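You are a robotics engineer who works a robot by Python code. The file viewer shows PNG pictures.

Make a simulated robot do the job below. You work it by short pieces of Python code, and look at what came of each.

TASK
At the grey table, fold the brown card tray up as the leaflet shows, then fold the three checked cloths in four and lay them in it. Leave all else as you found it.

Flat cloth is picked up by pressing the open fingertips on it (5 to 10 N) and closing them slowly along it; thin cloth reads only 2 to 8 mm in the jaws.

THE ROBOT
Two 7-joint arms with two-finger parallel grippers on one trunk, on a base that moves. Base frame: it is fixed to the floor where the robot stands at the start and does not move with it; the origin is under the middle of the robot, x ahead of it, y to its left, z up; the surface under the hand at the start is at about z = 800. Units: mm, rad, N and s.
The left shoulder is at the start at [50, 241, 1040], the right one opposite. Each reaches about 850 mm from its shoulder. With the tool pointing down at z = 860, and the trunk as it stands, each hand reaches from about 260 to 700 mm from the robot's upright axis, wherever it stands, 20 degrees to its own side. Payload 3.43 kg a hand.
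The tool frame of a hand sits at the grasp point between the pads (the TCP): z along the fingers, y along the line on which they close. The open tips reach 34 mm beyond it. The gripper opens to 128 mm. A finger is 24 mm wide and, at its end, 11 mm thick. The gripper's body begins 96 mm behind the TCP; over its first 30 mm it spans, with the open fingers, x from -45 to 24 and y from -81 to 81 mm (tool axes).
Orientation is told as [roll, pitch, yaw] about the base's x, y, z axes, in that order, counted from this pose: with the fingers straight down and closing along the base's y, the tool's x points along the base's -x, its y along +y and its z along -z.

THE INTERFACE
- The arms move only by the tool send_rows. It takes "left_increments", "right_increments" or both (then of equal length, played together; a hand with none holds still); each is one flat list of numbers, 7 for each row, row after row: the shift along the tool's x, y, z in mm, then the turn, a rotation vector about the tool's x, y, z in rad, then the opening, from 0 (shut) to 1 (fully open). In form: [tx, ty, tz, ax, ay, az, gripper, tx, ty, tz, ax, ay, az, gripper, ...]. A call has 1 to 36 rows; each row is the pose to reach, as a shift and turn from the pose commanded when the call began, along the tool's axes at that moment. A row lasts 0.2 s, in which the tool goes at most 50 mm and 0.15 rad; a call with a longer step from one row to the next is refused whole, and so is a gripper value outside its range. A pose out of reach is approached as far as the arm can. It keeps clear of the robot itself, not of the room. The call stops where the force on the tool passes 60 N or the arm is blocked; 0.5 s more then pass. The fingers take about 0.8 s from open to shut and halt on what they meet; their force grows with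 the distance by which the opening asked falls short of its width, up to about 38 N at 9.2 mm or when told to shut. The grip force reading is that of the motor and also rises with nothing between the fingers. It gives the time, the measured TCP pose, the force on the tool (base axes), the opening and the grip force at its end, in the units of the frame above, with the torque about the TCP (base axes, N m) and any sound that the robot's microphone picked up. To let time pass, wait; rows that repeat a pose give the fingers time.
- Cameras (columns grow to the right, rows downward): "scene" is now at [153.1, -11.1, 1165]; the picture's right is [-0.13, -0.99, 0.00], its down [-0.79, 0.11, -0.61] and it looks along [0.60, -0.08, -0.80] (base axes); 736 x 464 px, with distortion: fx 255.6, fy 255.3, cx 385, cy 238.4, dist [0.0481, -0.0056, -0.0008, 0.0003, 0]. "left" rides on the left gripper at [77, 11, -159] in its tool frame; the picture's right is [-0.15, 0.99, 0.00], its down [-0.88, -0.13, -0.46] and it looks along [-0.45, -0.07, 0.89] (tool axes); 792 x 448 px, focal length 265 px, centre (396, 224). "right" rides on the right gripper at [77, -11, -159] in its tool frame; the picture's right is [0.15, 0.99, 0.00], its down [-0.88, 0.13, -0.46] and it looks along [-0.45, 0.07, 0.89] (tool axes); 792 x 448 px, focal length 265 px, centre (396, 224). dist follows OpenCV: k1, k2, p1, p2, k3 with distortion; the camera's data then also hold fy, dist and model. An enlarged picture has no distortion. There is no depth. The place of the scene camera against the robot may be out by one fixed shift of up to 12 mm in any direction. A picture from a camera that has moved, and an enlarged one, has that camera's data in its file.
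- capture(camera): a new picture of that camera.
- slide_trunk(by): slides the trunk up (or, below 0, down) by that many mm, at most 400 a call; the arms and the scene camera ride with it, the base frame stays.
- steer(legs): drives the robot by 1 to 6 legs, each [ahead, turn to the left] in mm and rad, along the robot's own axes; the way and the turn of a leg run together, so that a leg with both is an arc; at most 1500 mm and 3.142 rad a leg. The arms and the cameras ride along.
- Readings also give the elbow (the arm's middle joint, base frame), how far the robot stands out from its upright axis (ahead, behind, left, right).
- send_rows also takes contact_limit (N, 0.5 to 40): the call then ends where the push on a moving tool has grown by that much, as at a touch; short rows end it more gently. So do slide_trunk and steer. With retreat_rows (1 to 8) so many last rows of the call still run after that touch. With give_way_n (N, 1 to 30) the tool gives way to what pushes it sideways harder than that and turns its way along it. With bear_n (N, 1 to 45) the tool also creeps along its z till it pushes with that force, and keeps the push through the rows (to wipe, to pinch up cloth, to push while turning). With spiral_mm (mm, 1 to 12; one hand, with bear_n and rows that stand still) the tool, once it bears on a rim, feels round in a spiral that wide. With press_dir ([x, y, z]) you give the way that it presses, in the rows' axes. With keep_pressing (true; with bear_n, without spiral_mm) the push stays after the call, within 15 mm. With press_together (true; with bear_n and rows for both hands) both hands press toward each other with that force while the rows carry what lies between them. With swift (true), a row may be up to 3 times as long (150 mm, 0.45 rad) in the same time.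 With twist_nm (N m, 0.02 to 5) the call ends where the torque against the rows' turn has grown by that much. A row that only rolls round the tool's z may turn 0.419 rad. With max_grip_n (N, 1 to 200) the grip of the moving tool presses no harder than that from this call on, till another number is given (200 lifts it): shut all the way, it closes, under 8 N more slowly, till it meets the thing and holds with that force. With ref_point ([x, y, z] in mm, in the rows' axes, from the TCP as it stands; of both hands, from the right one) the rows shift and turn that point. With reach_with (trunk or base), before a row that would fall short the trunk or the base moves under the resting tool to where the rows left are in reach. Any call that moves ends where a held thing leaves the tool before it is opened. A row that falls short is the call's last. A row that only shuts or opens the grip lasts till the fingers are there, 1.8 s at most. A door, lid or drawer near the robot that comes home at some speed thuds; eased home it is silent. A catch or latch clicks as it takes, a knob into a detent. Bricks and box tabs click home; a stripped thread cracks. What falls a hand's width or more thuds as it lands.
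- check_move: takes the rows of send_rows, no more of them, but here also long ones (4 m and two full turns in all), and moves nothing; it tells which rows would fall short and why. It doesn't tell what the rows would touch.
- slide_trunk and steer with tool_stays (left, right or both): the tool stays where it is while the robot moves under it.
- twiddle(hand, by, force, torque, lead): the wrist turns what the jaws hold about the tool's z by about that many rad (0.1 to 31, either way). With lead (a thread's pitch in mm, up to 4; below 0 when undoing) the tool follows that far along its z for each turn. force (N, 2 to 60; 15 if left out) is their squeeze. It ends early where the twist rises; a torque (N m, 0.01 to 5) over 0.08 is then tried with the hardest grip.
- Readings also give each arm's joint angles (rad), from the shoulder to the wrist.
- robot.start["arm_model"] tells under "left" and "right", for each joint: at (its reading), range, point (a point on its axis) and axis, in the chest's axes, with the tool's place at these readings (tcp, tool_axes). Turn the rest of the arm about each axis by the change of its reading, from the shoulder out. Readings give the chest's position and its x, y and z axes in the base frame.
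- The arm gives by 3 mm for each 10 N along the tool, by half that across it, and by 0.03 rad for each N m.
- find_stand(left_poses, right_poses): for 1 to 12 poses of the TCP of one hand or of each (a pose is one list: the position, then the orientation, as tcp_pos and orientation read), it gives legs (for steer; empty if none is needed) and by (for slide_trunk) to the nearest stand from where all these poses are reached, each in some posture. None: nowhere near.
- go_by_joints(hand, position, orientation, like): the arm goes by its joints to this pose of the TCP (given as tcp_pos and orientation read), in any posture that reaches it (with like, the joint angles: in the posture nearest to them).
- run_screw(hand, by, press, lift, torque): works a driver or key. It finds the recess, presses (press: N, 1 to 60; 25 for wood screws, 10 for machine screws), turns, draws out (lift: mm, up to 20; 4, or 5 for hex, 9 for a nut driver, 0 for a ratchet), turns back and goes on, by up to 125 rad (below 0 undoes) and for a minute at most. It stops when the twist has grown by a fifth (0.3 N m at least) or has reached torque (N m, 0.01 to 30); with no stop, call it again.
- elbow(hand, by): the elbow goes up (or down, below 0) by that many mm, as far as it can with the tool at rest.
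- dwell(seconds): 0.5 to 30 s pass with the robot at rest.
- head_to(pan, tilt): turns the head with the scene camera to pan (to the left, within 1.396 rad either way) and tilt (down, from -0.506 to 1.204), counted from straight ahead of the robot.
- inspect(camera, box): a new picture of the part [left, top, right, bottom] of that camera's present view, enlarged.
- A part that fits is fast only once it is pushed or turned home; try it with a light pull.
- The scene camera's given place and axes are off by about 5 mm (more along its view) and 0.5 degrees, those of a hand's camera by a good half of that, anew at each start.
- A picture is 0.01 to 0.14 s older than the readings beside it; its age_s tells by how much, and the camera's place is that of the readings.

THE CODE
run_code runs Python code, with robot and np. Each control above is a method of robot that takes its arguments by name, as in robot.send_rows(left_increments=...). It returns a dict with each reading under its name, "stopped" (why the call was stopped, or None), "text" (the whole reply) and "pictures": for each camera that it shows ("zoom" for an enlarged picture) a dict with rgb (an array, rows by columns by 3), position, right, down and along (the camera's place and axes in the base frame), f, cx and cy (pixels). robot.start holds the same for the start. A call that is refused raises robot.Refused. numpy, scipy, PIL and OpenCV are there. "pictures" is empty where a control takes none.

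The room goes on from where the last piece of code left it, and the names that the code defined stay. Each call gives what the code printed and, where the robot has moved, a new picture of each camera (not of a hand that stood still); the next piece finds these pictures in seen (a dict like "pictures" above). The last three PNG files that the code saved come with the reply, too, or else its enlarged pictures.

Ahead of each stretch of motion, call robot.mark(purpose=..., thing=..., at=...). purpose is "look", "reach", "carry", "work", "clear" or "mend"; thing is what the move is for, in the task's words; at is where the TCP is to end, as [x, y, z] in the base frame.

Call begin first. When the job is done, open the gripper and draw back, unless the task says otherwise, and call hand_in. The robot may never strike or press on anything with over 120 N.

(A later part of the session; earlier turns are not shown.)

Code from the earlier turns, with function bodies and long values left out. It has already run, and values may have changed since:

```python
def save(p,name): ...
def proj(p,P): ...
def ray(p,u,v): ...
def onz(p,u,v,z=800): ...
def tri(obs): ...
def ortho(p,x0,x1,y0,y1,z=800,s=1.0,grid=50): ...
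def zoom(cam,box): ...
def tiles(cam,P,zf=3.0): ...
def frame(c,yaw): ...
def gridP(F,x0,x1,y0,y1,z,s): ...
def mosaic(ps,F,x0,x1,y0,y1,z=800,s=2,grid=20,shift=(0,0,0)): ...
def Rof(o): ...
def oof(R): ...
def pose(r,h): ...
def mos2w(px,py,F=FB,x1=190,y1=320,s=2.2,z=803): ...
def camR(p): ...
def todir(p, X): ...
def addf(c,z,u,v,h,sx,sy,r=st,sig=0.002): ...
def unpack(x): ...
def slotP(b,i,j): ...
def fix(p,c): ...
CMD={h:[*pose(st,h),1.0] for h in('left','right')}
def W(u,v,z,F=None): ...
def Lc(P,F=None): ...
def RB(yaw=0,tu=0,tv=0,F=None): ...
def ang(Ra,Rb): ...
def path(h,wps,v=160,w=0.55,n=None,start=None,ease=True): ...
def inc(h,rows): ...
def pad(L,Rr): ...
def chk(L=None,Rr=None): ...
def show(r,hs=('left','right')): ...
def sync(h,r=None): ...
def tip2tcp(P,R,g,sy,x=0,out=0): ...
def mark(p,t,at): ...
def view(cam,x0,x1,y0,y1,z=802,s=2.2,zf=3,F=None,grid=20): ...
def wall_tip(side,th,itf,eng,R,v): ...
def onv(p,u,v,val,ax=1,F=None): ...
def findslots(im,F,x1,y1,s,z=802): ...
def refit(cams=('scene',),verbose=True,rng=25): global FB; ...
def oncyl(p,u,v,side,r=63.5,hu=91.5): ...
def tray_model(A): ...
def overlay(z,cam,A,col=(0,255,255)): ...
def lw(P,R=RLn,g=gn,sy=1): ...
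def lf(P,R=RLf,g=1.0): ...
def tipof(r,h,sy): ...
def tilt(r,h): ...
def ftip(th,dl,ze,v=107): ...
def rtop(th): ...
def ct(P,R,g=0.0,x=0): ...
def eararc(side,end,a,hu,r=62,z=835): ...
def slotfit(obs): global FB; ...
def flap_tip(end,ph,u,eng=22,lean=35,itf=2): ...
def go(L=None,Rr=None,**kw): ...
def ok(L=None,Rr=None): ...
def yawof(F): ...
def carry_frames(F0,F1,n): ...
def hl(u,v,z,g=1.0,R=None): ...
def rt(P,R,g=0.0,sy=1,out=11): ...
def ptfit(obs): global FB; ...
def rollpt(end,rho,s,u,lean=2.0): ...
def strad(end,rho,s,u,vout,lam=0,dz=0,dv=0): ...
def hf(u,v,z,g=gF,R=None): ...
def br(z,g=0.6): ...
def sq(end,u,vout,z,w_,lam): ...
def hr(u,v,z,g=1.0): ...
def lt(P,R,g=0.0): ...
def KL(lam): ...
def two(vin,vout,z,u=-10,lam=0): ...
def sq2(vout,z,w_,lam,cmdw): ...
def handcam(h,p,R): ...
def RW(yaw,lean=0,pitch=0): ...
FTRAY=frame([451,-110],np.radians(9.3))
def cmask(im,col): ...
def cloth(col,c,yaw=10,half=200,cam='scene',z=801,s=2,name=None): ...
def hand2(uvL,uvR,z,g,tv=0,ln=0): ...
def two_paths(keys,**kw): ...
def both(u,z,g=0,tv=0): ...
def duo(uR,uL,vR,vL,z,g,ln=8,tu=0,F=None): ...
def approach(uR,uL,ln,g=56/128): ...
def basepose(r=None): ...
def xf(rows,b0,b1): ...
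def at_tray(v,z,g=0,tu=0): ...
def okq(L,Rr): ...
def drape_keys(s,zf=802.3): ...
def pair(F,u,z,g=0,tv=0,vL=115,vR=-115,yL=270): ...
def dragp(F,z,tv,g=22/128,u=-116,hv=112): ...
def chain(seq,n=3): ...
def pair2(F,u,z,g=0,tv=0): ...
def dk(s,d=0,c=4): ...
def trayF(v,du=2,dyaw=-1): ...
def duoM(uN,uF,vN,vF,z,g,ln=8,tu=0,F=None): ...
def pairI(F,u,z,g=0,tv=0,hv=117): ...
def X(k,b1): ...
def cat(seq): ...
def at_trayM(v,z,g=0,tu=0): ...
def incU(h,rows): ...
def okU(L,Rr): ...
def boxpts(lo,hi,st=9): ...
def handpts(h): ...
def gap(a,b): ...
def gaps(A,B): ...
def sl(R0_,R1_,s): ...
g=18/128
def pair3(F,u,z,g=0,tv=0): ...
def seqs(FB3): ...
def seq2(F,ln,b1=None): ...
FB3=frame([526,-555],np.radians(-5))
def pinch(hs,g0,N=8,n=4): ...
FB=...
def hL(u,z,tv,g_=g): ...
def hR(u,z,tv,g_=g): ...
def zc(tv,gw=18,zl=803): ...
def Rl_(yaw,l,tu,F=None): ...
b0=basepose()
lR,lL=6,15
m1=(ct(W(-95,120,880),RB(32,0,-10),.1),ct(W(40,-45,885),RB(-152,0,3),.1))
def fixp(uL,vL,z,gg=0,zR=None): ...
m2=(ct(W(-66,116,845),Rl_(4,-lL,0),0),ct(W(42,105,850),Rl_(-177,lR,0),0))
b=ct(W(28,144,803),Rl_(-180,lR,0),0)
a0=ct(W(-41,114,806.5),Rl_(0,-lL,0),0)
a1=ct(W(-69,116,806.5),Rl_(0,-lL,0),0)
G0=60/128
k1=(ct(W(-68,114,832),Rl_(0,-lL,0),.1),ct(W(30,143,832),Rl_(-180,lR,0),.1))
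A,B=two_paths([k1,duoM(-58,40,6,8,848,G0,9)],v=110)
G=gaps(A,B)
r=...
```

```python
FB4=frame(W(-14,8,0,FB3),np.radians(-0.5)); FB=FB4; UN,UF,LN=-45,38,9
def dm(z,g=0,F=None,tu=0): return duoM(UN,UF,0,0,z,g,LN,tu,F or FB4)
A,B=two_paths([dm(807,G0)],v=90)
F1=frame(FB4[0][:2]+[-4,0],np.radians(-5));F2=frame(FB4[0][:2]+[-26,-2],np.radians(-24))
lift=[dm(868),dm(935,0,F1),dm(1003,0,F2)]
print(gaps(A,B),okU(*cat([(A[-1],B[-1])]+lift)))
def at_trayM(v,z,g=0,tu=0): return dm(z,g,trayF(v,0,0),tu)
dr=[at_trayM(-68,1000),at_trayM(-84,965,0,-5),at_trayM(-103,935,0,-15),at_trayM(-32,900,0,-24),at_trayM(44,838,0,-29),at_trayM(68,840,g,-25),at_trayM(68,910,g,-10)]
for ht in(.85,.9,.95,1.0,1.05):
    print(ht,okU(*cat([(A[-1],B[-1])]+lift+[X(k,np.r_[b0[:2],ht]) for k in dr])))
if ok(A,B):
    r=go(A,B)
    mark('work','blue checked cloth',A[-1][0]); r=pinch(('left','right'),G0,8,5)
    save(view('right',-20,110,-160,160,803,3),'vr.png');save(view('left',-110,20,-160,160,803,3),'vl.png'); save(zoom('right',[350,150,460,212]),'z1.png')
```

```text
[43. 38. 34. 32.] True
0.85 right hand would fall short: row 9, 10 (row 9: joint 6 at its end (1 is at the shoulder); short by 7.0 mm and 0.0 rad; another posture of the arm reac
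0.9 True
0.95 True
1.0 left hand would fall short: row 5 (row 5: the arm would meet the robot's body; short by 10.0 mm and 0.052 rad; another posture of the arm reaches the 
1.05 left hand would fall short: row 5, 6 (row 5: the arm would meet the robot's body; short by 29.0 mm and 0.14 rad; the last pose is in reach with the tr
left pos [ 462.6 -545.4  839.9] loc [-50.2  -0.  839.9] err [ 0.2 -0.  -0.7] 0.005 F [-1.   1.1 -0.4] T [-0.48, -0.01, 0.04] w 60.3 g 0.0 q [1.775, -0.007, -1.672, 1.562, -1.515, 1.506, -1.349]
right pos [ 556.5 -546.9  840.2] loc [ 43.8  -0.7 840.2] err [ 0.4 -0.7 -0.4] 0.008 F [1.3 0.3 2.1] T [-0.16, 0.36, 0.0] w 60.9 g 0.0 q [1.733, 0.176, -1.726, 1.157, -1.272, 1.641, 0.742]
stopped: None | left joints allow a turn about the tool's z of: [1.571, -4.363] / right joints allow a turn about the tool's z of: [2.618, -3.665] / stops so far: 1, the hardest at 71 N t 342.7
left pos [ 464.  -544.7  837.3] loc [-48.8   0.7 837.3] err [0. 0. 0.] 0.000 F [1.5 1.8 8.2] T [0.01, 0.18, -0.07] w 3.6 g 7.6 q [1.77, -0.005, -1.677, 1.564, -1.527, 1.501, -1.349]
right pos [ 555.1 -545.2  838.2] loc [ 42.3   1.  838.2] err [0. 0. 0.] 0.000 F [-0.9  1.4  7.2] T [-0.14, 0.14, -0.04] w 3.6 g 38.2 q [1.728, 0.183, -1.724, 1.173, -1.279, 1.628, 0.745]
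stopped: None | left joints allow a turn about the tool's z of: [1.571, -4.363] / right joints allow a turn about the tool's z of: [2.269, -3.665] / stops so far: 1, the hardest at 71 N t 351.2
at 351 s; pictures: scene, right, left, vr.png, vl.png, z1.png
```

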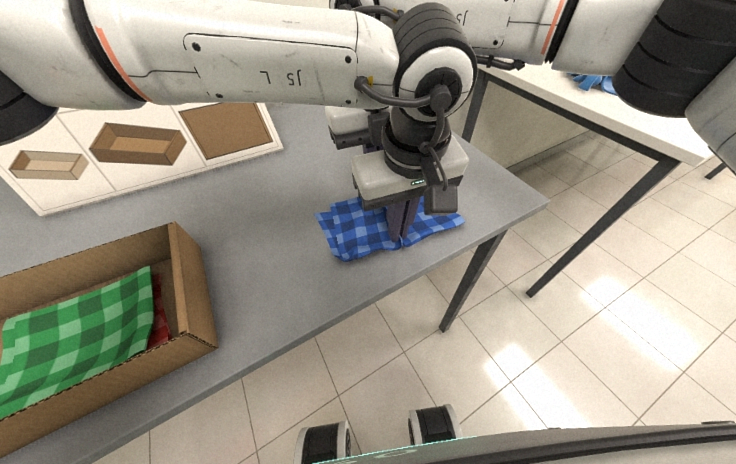

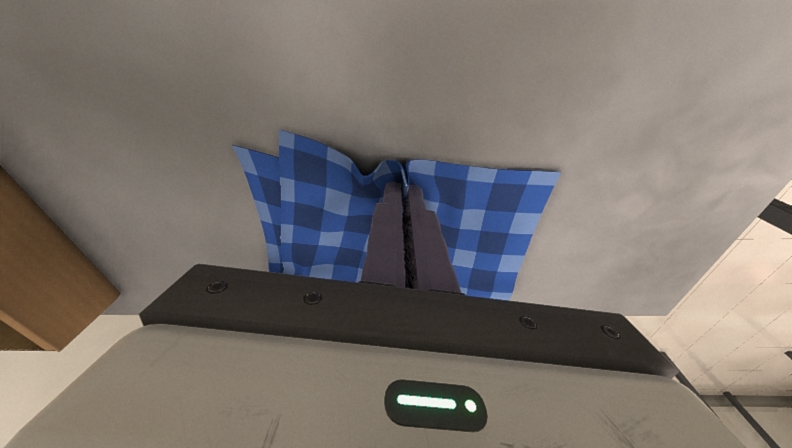

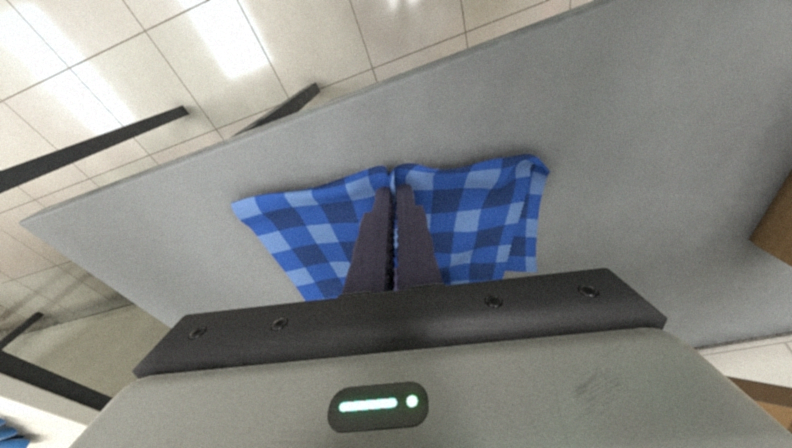

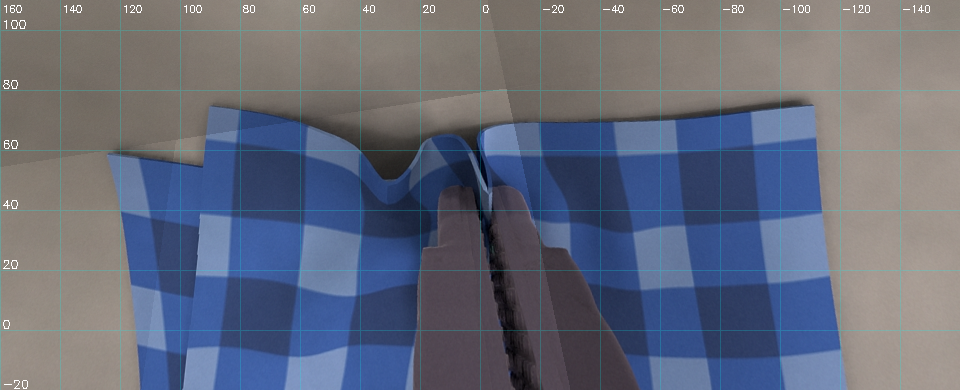

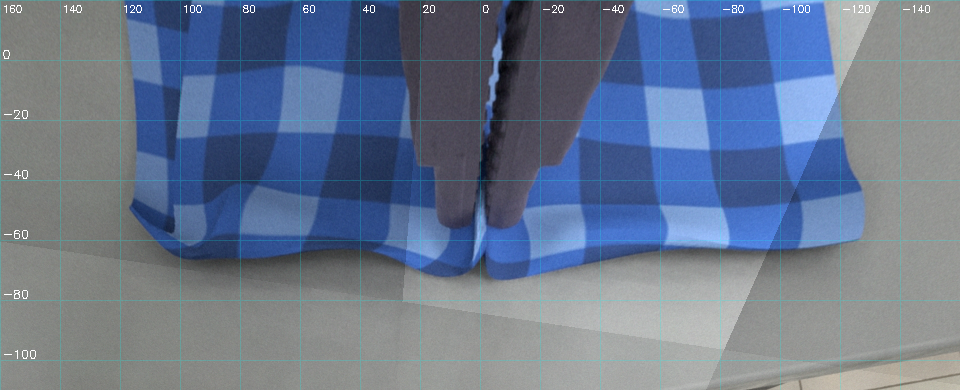

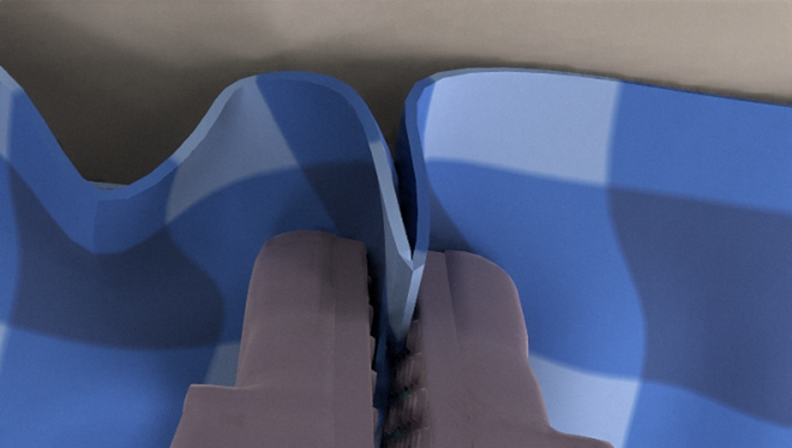

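```python
for h in('left','right'): CMD[h][0]=CMD[h][0]+CMD[h][1][:,2]*4.5
a,b=dm(805); a2,b2=dm(866)
A=[a]*2+path('left',[a2],start=a,v=80);B=[b]*2+path('right',[b2],start=b,v=80)
r=go(A,B); sync('left');sync('right')
save(zoom('left',[250,100,550,270]),'z1.png'); save(zoom('right',[250,100,550,270]),'z2.png'); save(zoom('scene',[300,150,490,280]),'z3.png')
```

```text
left pos [ 462.7 -545.5  899.3] loc [-50.1  -0.1 899.3] err [ 0.3 -0.1 -0.3] 0.003 F [ 1.5 -1.5 -2.7] T [0.46, -0.44, -0.12] w 3.6 g 7.3 q [1.862, -0.007, -1.583, 1.52, -1.431, 1.6, -1.388]
right pos [ 556.6 -547.1  898.8] loc [ 43.9  -0.9 898.8] err [ 0.5 -0.9 -0.8] 0.012 F [-3.2 -1.1 -0.6] T [0.14, 0.01, -0.09] w 3.3 g 38.0 q [1.815, 0.157, -1.674, 1.091, -1.218, 1.754, 0.712]
stopped: None | left joints allow a turn about the tool's z of: [1.571, -4.712] / right joints allow a turn about the tool's z of: [2.618, -3.665] / stops so far: 1, the hardest at 71 N t 353.1
at 353 s; pictures: scene, right, left, z1.png, z2.png, z3.png
```

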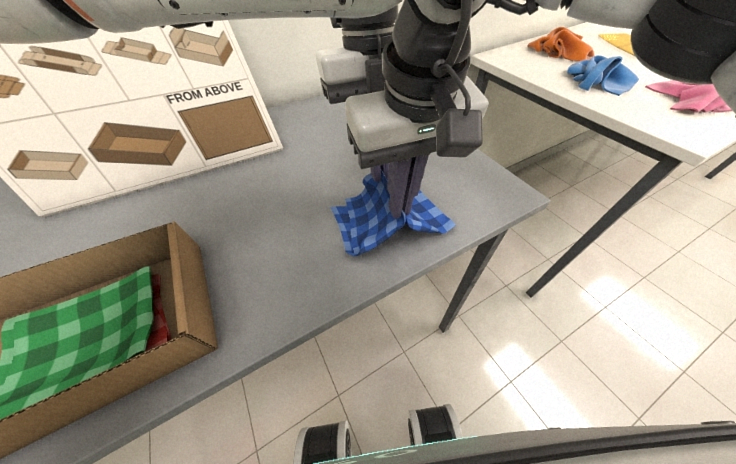

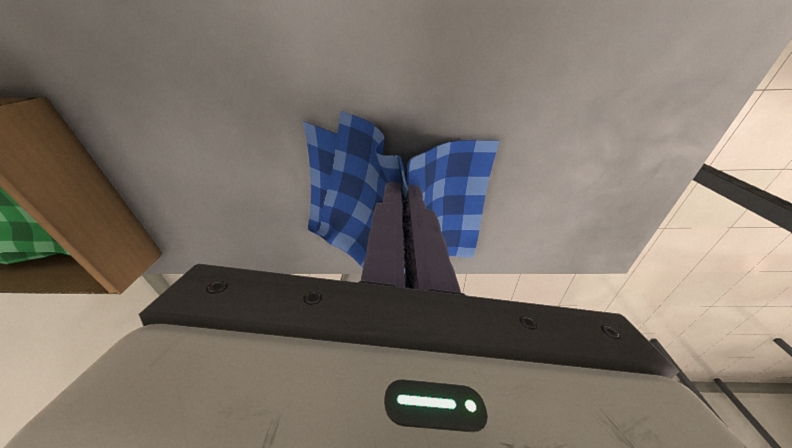

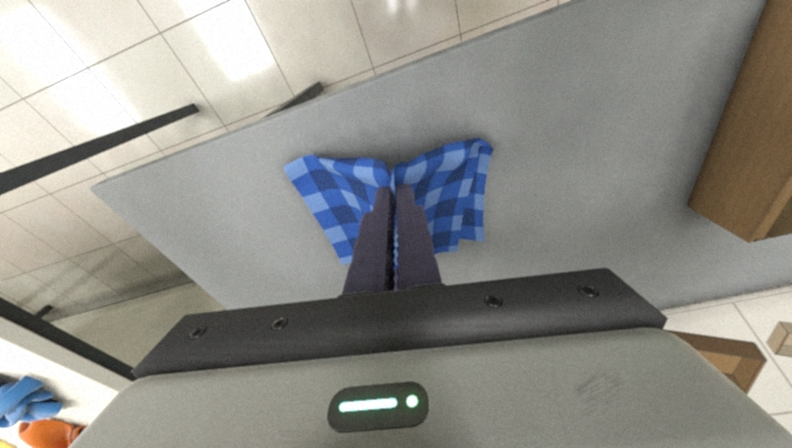

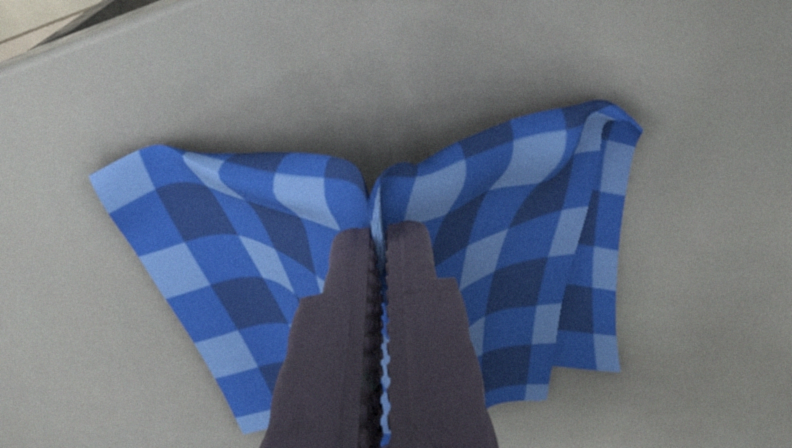

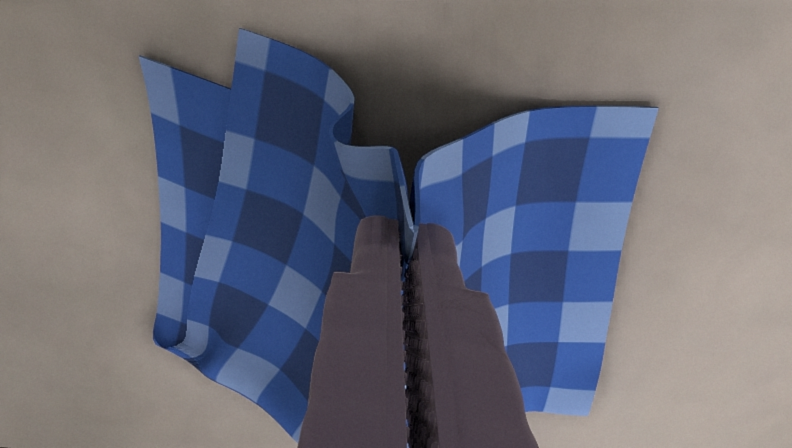

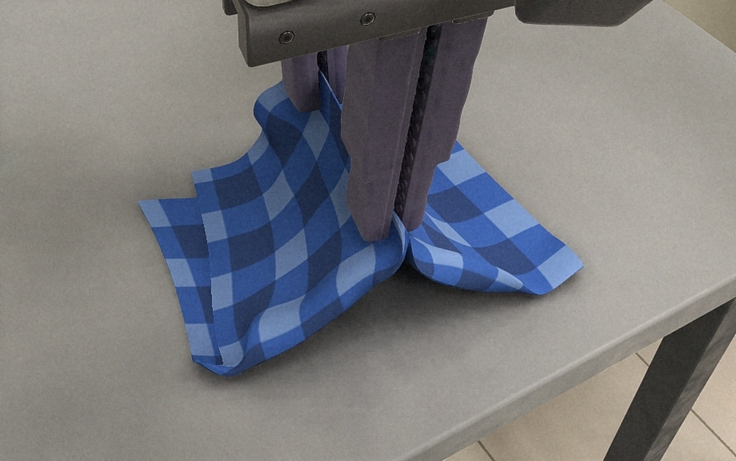

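```python
A,B=two_paths(lift[1:],v=100,w=.4)
print(gaps(A,B).min())
if ok(A,B):
    mark('carry','blue checked cloth',at_trayM(-68,1000)[0][0]); r=go(A,B)
    zs=fix(zoom('scene',[270,40,550,240]),'scene'); zr=fix(zoom('right',[290,90,510,250]),'right'); zl=fix(zoom('left',[290,90,510,250]),'left')
    save(zl,'z1.png');save(zr,'z2.png');save(zs,'z3.png')
```

```text
31.0
left pos [ 441.1 -528.2 1036.3] loc [ -71.8   17.  1036.3] err [ 0.3 -0.9 -0.3] 0.005 F [-1.3  1.2 -3. ] T [-0.09, -0.32, 0.09] w 3.6 g 7.0 q [2.089, 0.049, -1.407, 1.454, -1.216, 1.751, -1.847]
right pos [ 526.2 -565.1 1036.7] loc [  13.6  -19.2 1036.7] err [-0.1  0.3  0.1] 0.007 F [-0.3  0.5  0.1] T [-0.06, 0.35, -0.02] w 3.3 g 37.9 q [2.124, 0.222, -1.74, 1.07, -0.941, 1.866, 1.077]
stopped: None | left joints allow a turn about the tool's z of: [1.222, -5.411] / right joints allow a turn about the tool's z of: [2.269, -4.014] / stops so far: 1, the hardest at 71 N t 355.3
at 355 s; pictures: scene, right, left, z1.png, z2.png, z3.png
```

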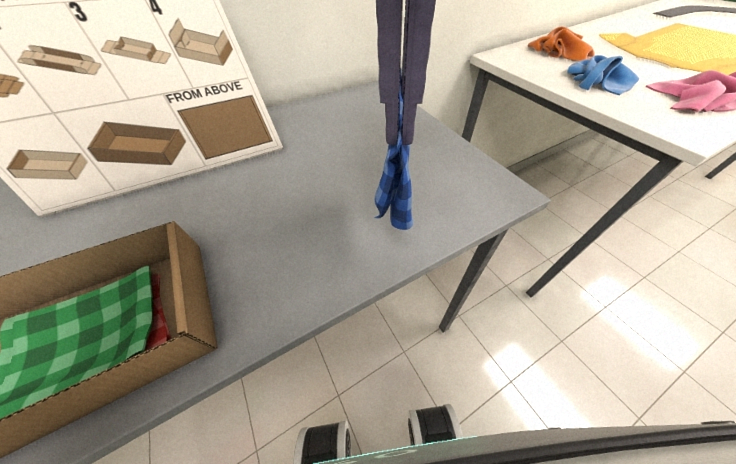

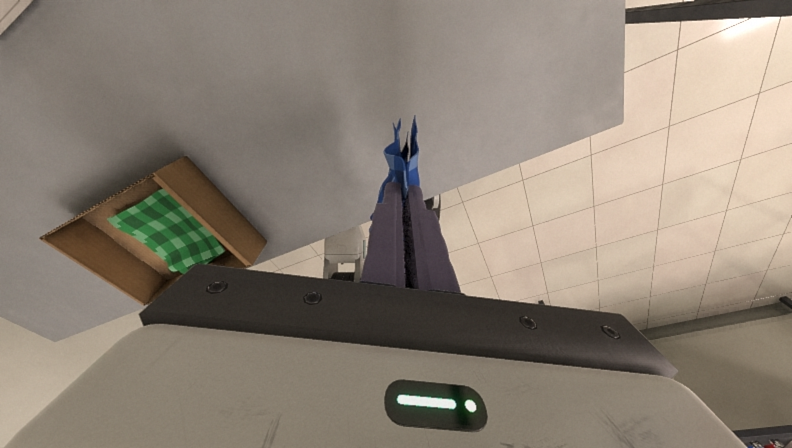

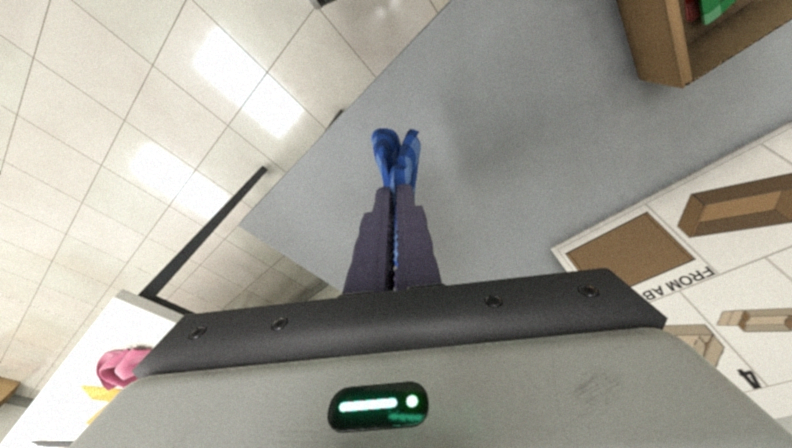

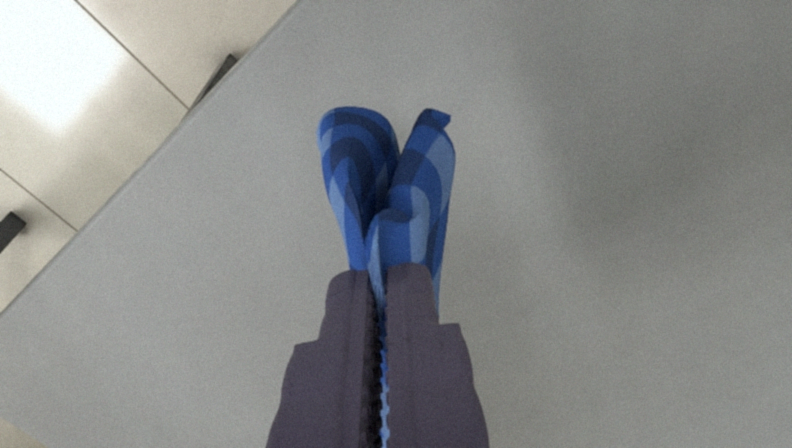

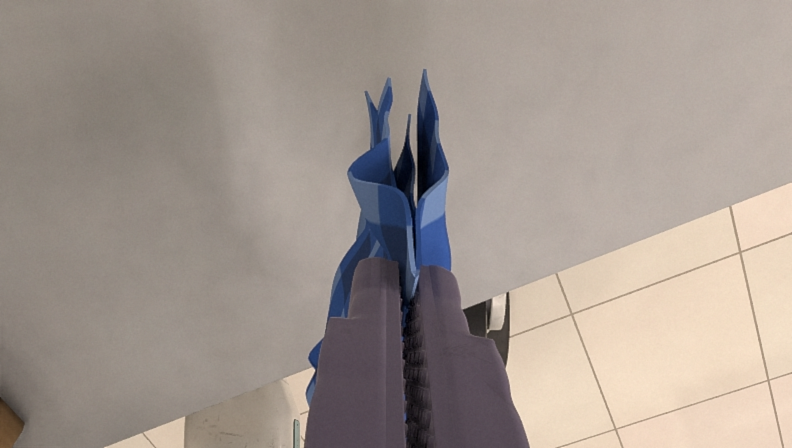

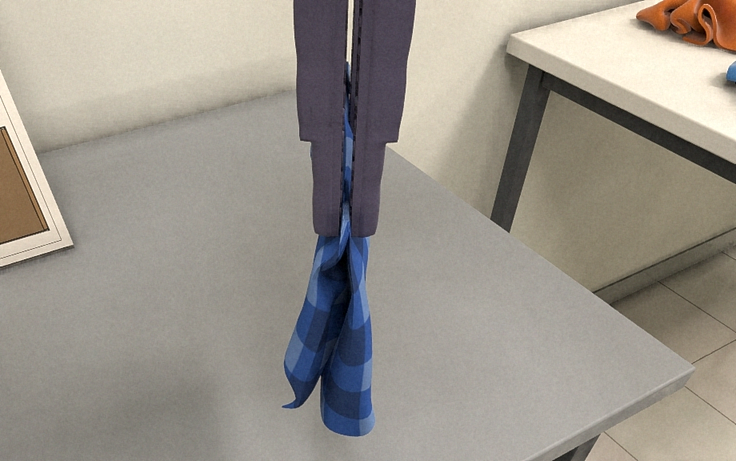

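```python
for o in [[(zs,281,407),(zl,450,117)],[(zs,350,436),(zl,352,107)]]:
    X_,res=tri(o); print(Lc(X_,F2).round(),res)
for zz in (875,885,895): print([Lc(onz(zr,u,v,zz),F2).round() for u,v in[(365,91),(389,78),(409,114),(425,69)]])
b0=basepose()
M=F2[0][:2]-b0[:2]; T_=W(0,-70,0,FTRAY)[:2]-b0[:2]; turn=np.arctan2(T_[1],T_[0])-np.arctan2(M[1],M[0]); print(turn,np.hypot(*M),np.hypot(*T_))
b1=np.r_[b0[:2],b0[2]+turn]; k=tuple(xf([tuple(CMD[h])],b1,b0)[0] for h in('left','right'))
for ht in(.88,.92,.96):
    print(ht,okU(*cat([X(k,np.r_[b0[:2],(ht+b1[2])/2])]+[X(q,np.r_[b0[:2],ht]) for q in [k]+dr])))
```

```text
[-58.  31. 889.] [1. 1.]
[-61.  -9. 869.] [0.4 0.4]
[array([ 57.,  17., 875.]), array([ 64.,   8., 875.]), array([ 51.,  -2., 875.]), array([ 69.,  -5., 875.])]
[array([ 60.,  17., 885.]), array([ 66.,   9., 885.]), array([ 54.,  -1., 885.]), array([ 72.,  -4., 885.])]
[array([ 63.,  17., 895.]), array([ 69.,   9., 895.]), array([ 57.,  -1., 895.]), array([ 74.,  -4., 895.])]
0.8614843644780827 446.0545127542155 438.8340652976843
0.88 True
0.92 left hand would fall short: row 2 (row 2: the arm would meet the robot's body; short by 8.0 mm and 0.017 rad; the last pose is in reach with the trunk
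0.96 left hand would fall short: row 2, 3 (row 2: the arm would meet the robot's body; short by 23.0 mm and 0.052 rad; the last pose is in reach with the t
at 357 s; pictures: scene
```

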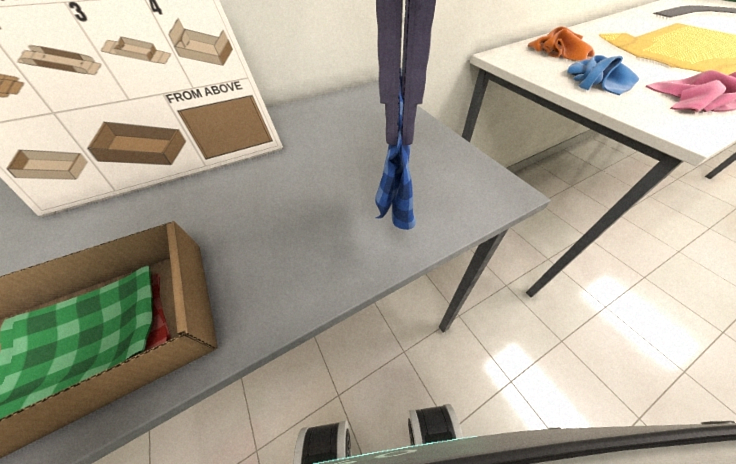

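```python
F3=frame(F2[0][:2]+[-5,3],np.radians(-38))
A,B=two_paths([dm(1020,0,F3)],v=80,w=.35)
k=(xf([A[-1]],b1,b0)[0],xf([B[-1]],b1,b0)[0])
dr=[at_trayM(-86,975,0,-5),at_trayM(-106,943,0,-15),at_trayM(-75,934,0,-19),at_trayM(-32,908,0,-24),at_trayM(50,838,0,-29),at_trayM(72,840,g,-25),at_trayM(72,915,g,-10)]
print(okq(A,B))
for ht in(.86,.88,.9,.92,.94,.96):
    print(ht,okU(*cat([(A[-1],B[-1]),X(k,np.r_[b0[:2],(ht+b1[2])/2])]+[X(q,np.r_[b0[:2],ht]) for q in [k]+dr])))
```

```text
True
0.86 right hand would fall short: row 8, 9 (row 8: joint 3, 6 at its end (1 is at the shoulder); short by 8.0 mm and 0.017 rad; another posture of the arm 
0.88 right hand would fall short: row 9 (row 9: joint 3, 6 at its end (1 is at the shoulder); short by 22.0 mm and 0.07 rad; another posture of the arm rea
0.9 True
0.92 True
0.94 True
0.96 left hand would fall short: row 3 (row 3: the arm would meet the robot's body; short by 5.0 mm and 0.017 rad; the last pose is in reach with the trunk
at 357 s; pictures: scene
```

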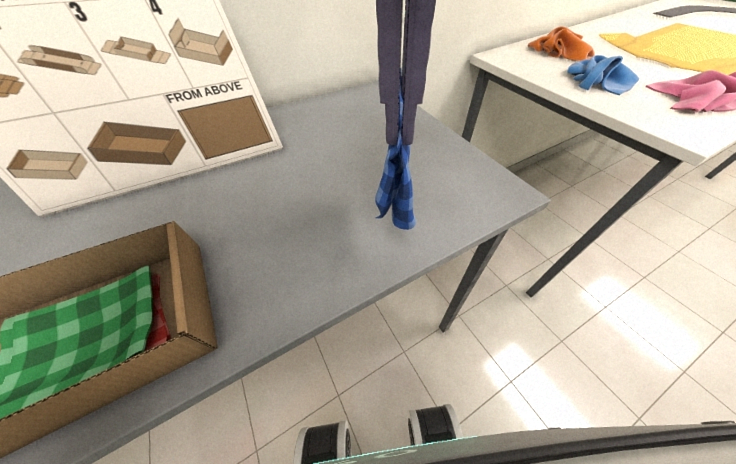

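```python
r=go(A,B)
r=robot.steer(legs=[[0,0.853]]); LAST=r; print(basepose(),r['stopped'])
r=robot.steer(legs=[[0,(0.92-basepose()[2])*1.015]],tool_stays='both'); LAST=r; sync('left');sync('right'); print(basepose(),r['stopped'])
FB=FTRAY; show(r)
save(view('left',-140,140,-180,180,866,2.2),'vl.png');save(view('right',-140,140,-180,180,866,2.2),'vr.png');save(zoom('scene',[330,60,660,360]),'z1.png')
```

```text
left pos [ 443.2 -513.9 1053.3] loc [ -69.8   31.3 1053.3] err [ 1.1 -0.1 -0.3] 0.009 F [-1.4 -1.1 -1.1] T [0.03, -0.47, -0.09] w 3.6 g 7.8 q [2.073, 0.103, -1.344, 1.471, -1.211, 1.785, -2.101]
right pos [ 515.7 -571.2 1054.2] loc [   3.2  -25.4 1054.2] err [-0.2  0.3  0.6] 0.005 F [-0.5  0.8  0.4] T [-0.06, 0.07, -0.05] w 3.3 g 38.2 q [2.171, 0.272, -1.751, 1.114, -0.89, 1.854, 1.325]
stopped: None | left joints allow a turn about the tool's z of: [0.873, -5.934] / right joints allow a turn about the tool's z of: [1.92, -4.363] / stops so far: 1, the hardest at 71 N t 358.2
[  76.    -379.7      0.604] None
[  78.3   -378.4      0.927] None
left pos [ 421.5 -194.7 1052.9] loc [ -42.8  -78.8 1052.9] err [0. 0. 0.] 0.000 F [-0.4  0.1 -1.7] T [-0.05, 0.05, -0.19] w 3.6 g 7.0 q [2.096, -0.258, -1.302, 1.143, -1.246, 1.759, -2.381]
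right pos [ 511.9 -178.4 1054.2] loc [  49.   -77.3 1054.2] err [0. 0. 0.] 0.000 F [1.6 1.8 1.1] T [-0.46, 0.27, -0.05] w 3.3 g 38.1 q [2.283, 0.756, -1.791, 1.517, -0.911, 1.873, 1.573]
stopped: None | stops so far: 1, the hardest at 71 N t 364.9
at 366 s; pictures: scene, right, left, vl.png, vr.png, z1.png
```

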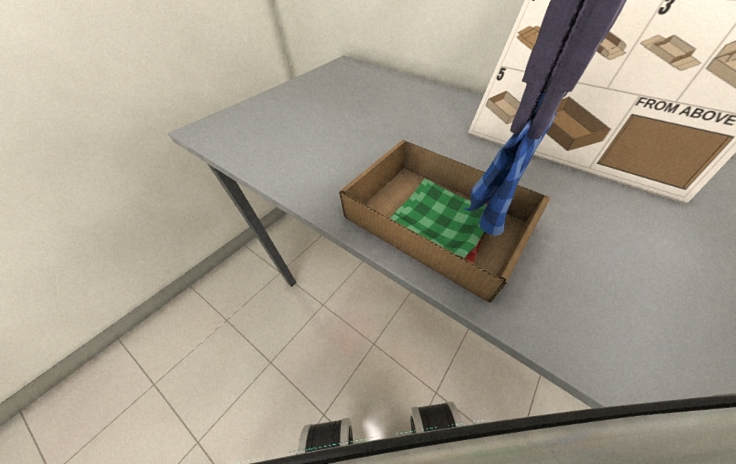

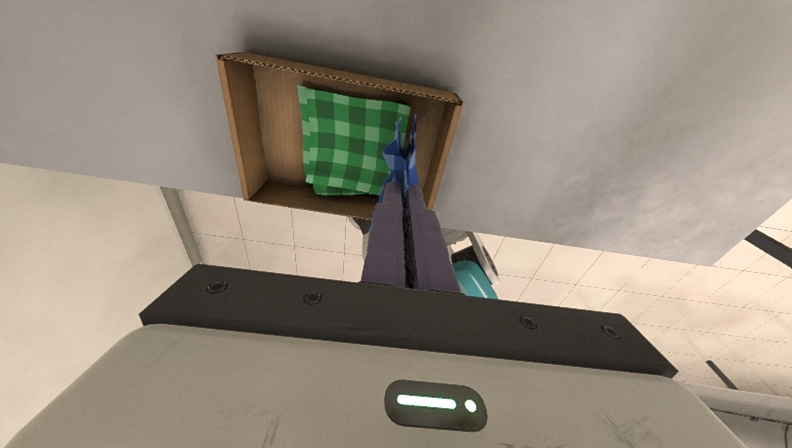

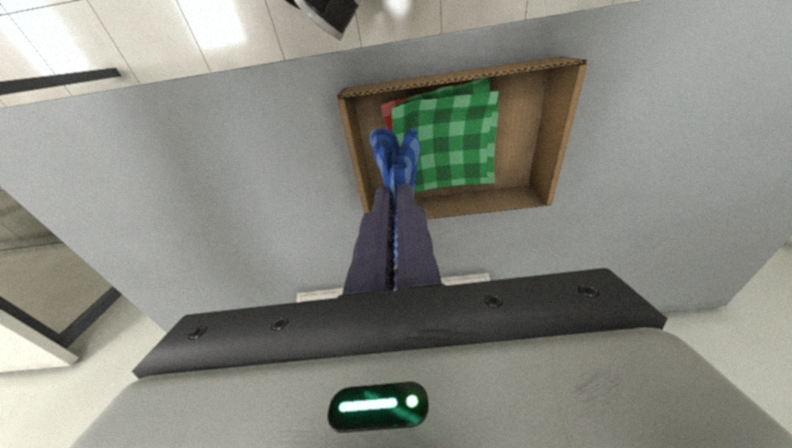

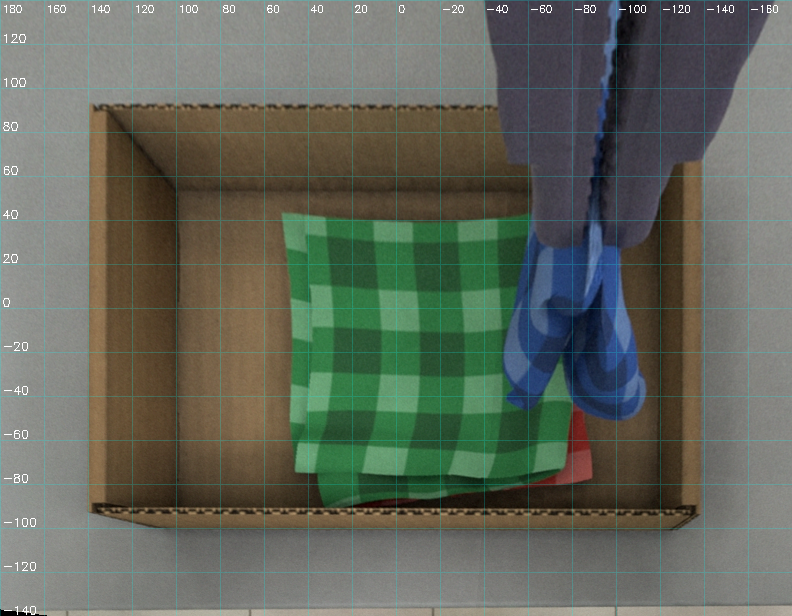

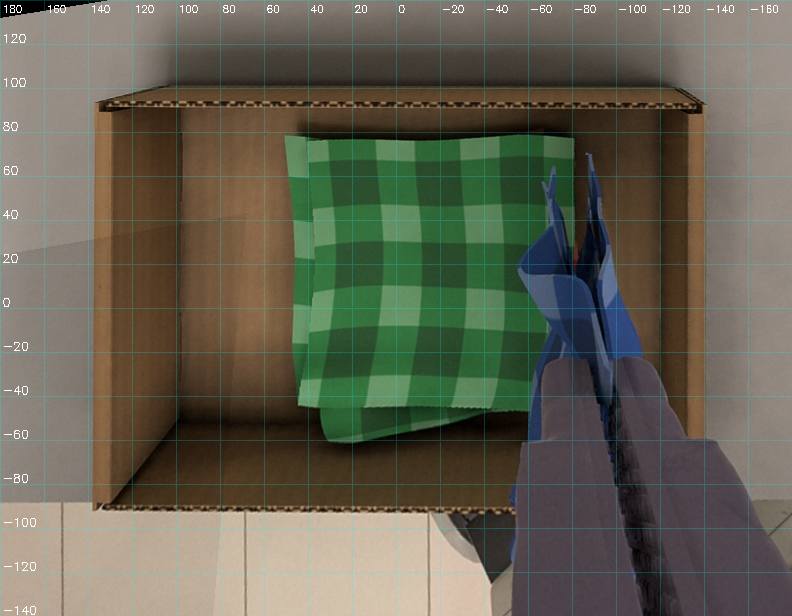

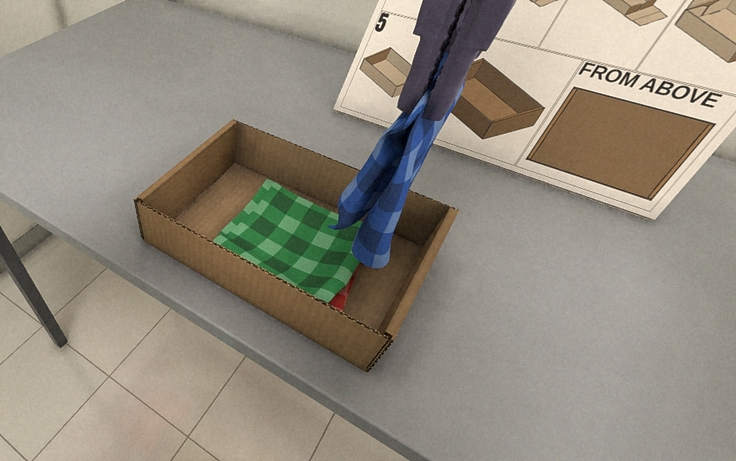

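```python
def at_trayM(v,z,g=0,tu=0): return dm(z,g,trayF(v,-3,0),tu)
keys=[at_trayM(-88,978,0,-5),at_trayM(-108,944,0,-15)]
keys2=[at_trayM(-76,935,0,-19),at_trayM(-32,910,0,-24),at_trayM(50,840,0,-29)]
A,B=two_paths(keys,v=70,w=.35)
A2=path('left',[k[0] for k in keys2],start=A[-1],v=85,n=14);B2=path('right',[k[1] for k in keys2],start=B[-1],v=85,n=14)
g=20/128
rel=[at_trayM(56,840,g,-28),at_trayM(74,841,g,-24),at_trayM(72,915,g,-8)]
o=okq(A+A2+[k[0] for k in rel],B+B2+[k[1] for k in rel]);print(o,len(A),gaps(A+A2,B+B2).min())
if o is True:
    mark('carry','blue checked cloth',A2[-1][0])
    r=go(A+A2,B+B2)
    save(zoom('left',[200,60,580,275]),'z1.png'); save(zoom('right',[220,60,600,275]),'z2.png'); save(zoom('scene',[320,120,570,320]),'z3.png')
```

```text
True 7 29.0
left pos [387.6 -53.  869.1] loc [-53.4  66.5 869.1] err [-0.1  0.2 -0.3] 0.006 F [ 2.   0.5 -5.2] T [-0.48, -0.28, -0.12] w 3.6 g 7.2 q [1.513, 0.293, -1.368, 1.429, -1.248, 1.408, -2.737]
right pos [480.1 -38.5 869.7] loc [ 40.3  65.9 869.7] err [ 0.  -0.4  0.3] 0.007 F [-2.4 -1.1  2.2] T [0.43, -0.13, 0.09] w 3.3 g 38.8 q [1.773, -0.063, -2.061, 0.56, -1.007, 2.011, 1.36]
stopped: None | left joints allow a turn about the tool's z of: [0.175, -6.283] / right joints allow a turn about the tool's z of: [1.745, -4.363] / stops so far: 1, the hardest at 71 N t 370.8
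at 371 s; pictures: scene, right, left, z1.png, z2.png, z3.png
```

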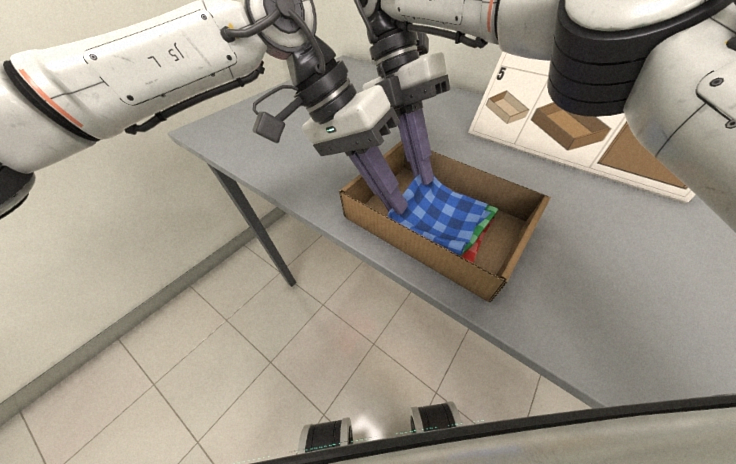

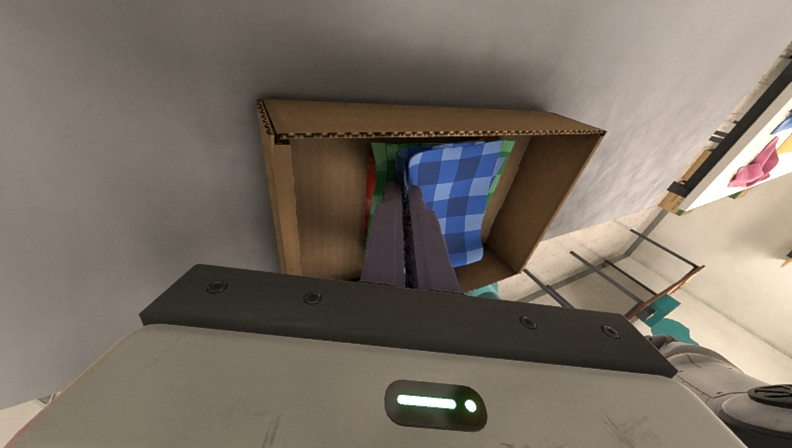

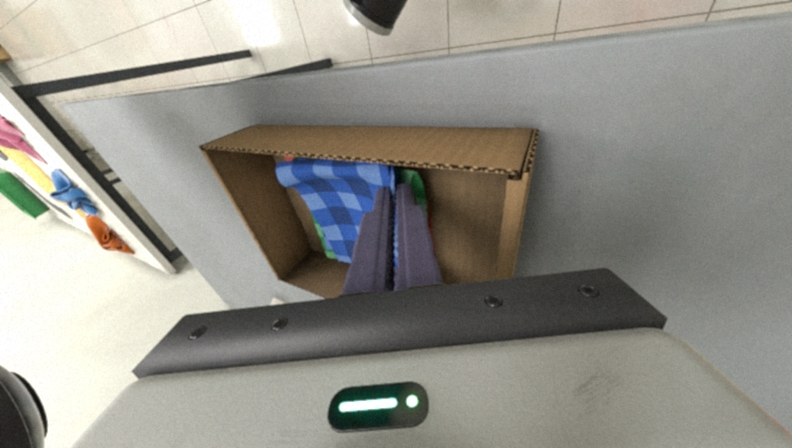

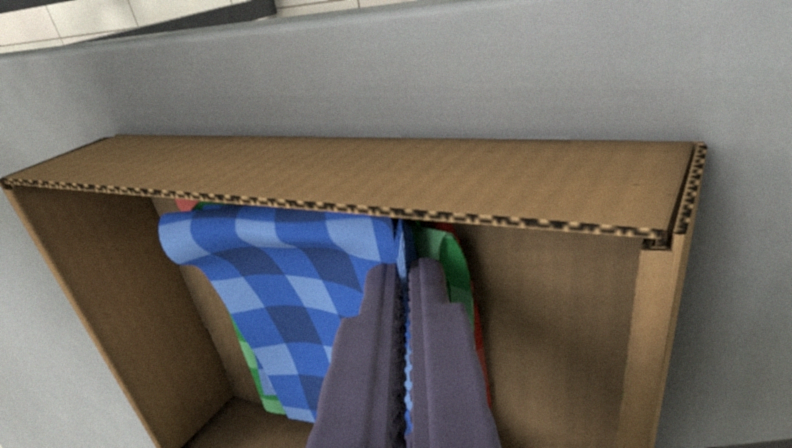

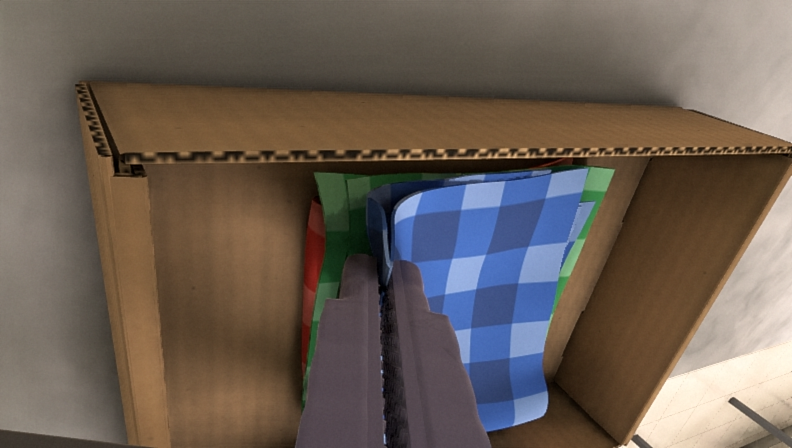

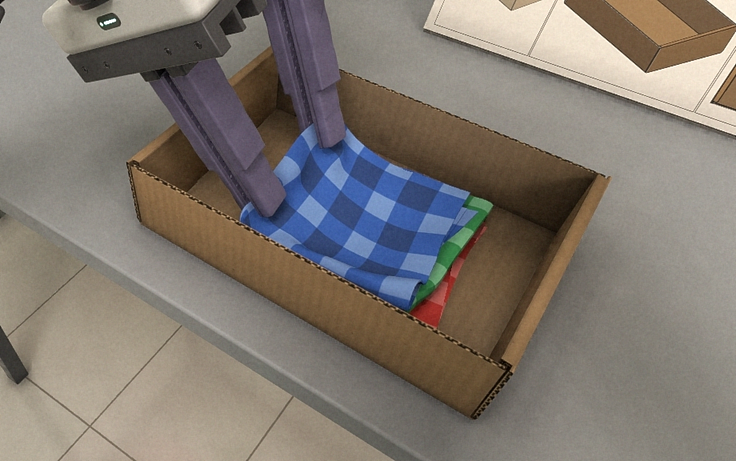

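```python
A,B=two_paths([at_trayM(56,840,g,-28),at_trayM(75,841,g,-24)],v=45,ease=False)
u1=at_trayM(74,875,g,-17); u2=at_trayM(55,925,.4,-7)
e=(ct(W(-105,45,985),Rl_(0,-9,0),1.0),ct(W(50,-25,985),Rl_(-180,9,0),1.0))
A2=path('left',[u1[0],u2[0],e[0]],start=A[-1],v=130,n=11);B2=path('right',[u1[1],u2[1],e[1]],start=B[-1],v=130,n=11)
G=gaps(A+A2,B+B2); o=okq(A+A2,B+B2); print(len(A),len(A2),len(B2),G,o)
if o is True and G.min()>25:
    mark('clear','blue checked cloth',e[0][0]); r=go(A+A2,B+B2)
    save(view('left',-120,120,-160,160,832,2.6),'vl.png');save(view('right',-120,120,-160,160,832,2.6),'vr.png');save(zoom('scene',[320,120,570,320]),'z3.png')
```

```text
3 11 11 [ 32.  32.  32.  32.  32.  32.  32.  32.  34.  43.  58.  79.  98. 105.] True
left pos [ 334.2  -83.6 1018.6] loc [-111.    44.9 1018.6] err [-0.7 -0.2  0. ] 0.005 F [-0.1 -0.1 -1.9] T [-0.07, 0.13, -0.32] w 128.1 g 0.1 q [1.981, 0.194, -1.344, 1.602, -1.25, 1.726, -2.41]
right pos [ 509.6 -125.3 1018.4] loc [  55.4  -24.6 1018.4] err [-0.   0.4 -0.2] 0.004 F [-0.9  1.5 -0.3] T [-0.31, -0.12, -0.02] w 128.1 g 0.1 q [2.229, 0.621, -1.892, 1.412, -0.909, 1.747, 1.536]
stopped: None | left joints allow a turn about the tool's z of: [0.524, -6.283] / right joints allow a turn about the tool's z of: [1.745, -4.712] / stops so far: 1, the hardest at 71 N t 374.1
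at 374 s; pictures: scene, right, left, vl.png, vr.png, z3.png
```

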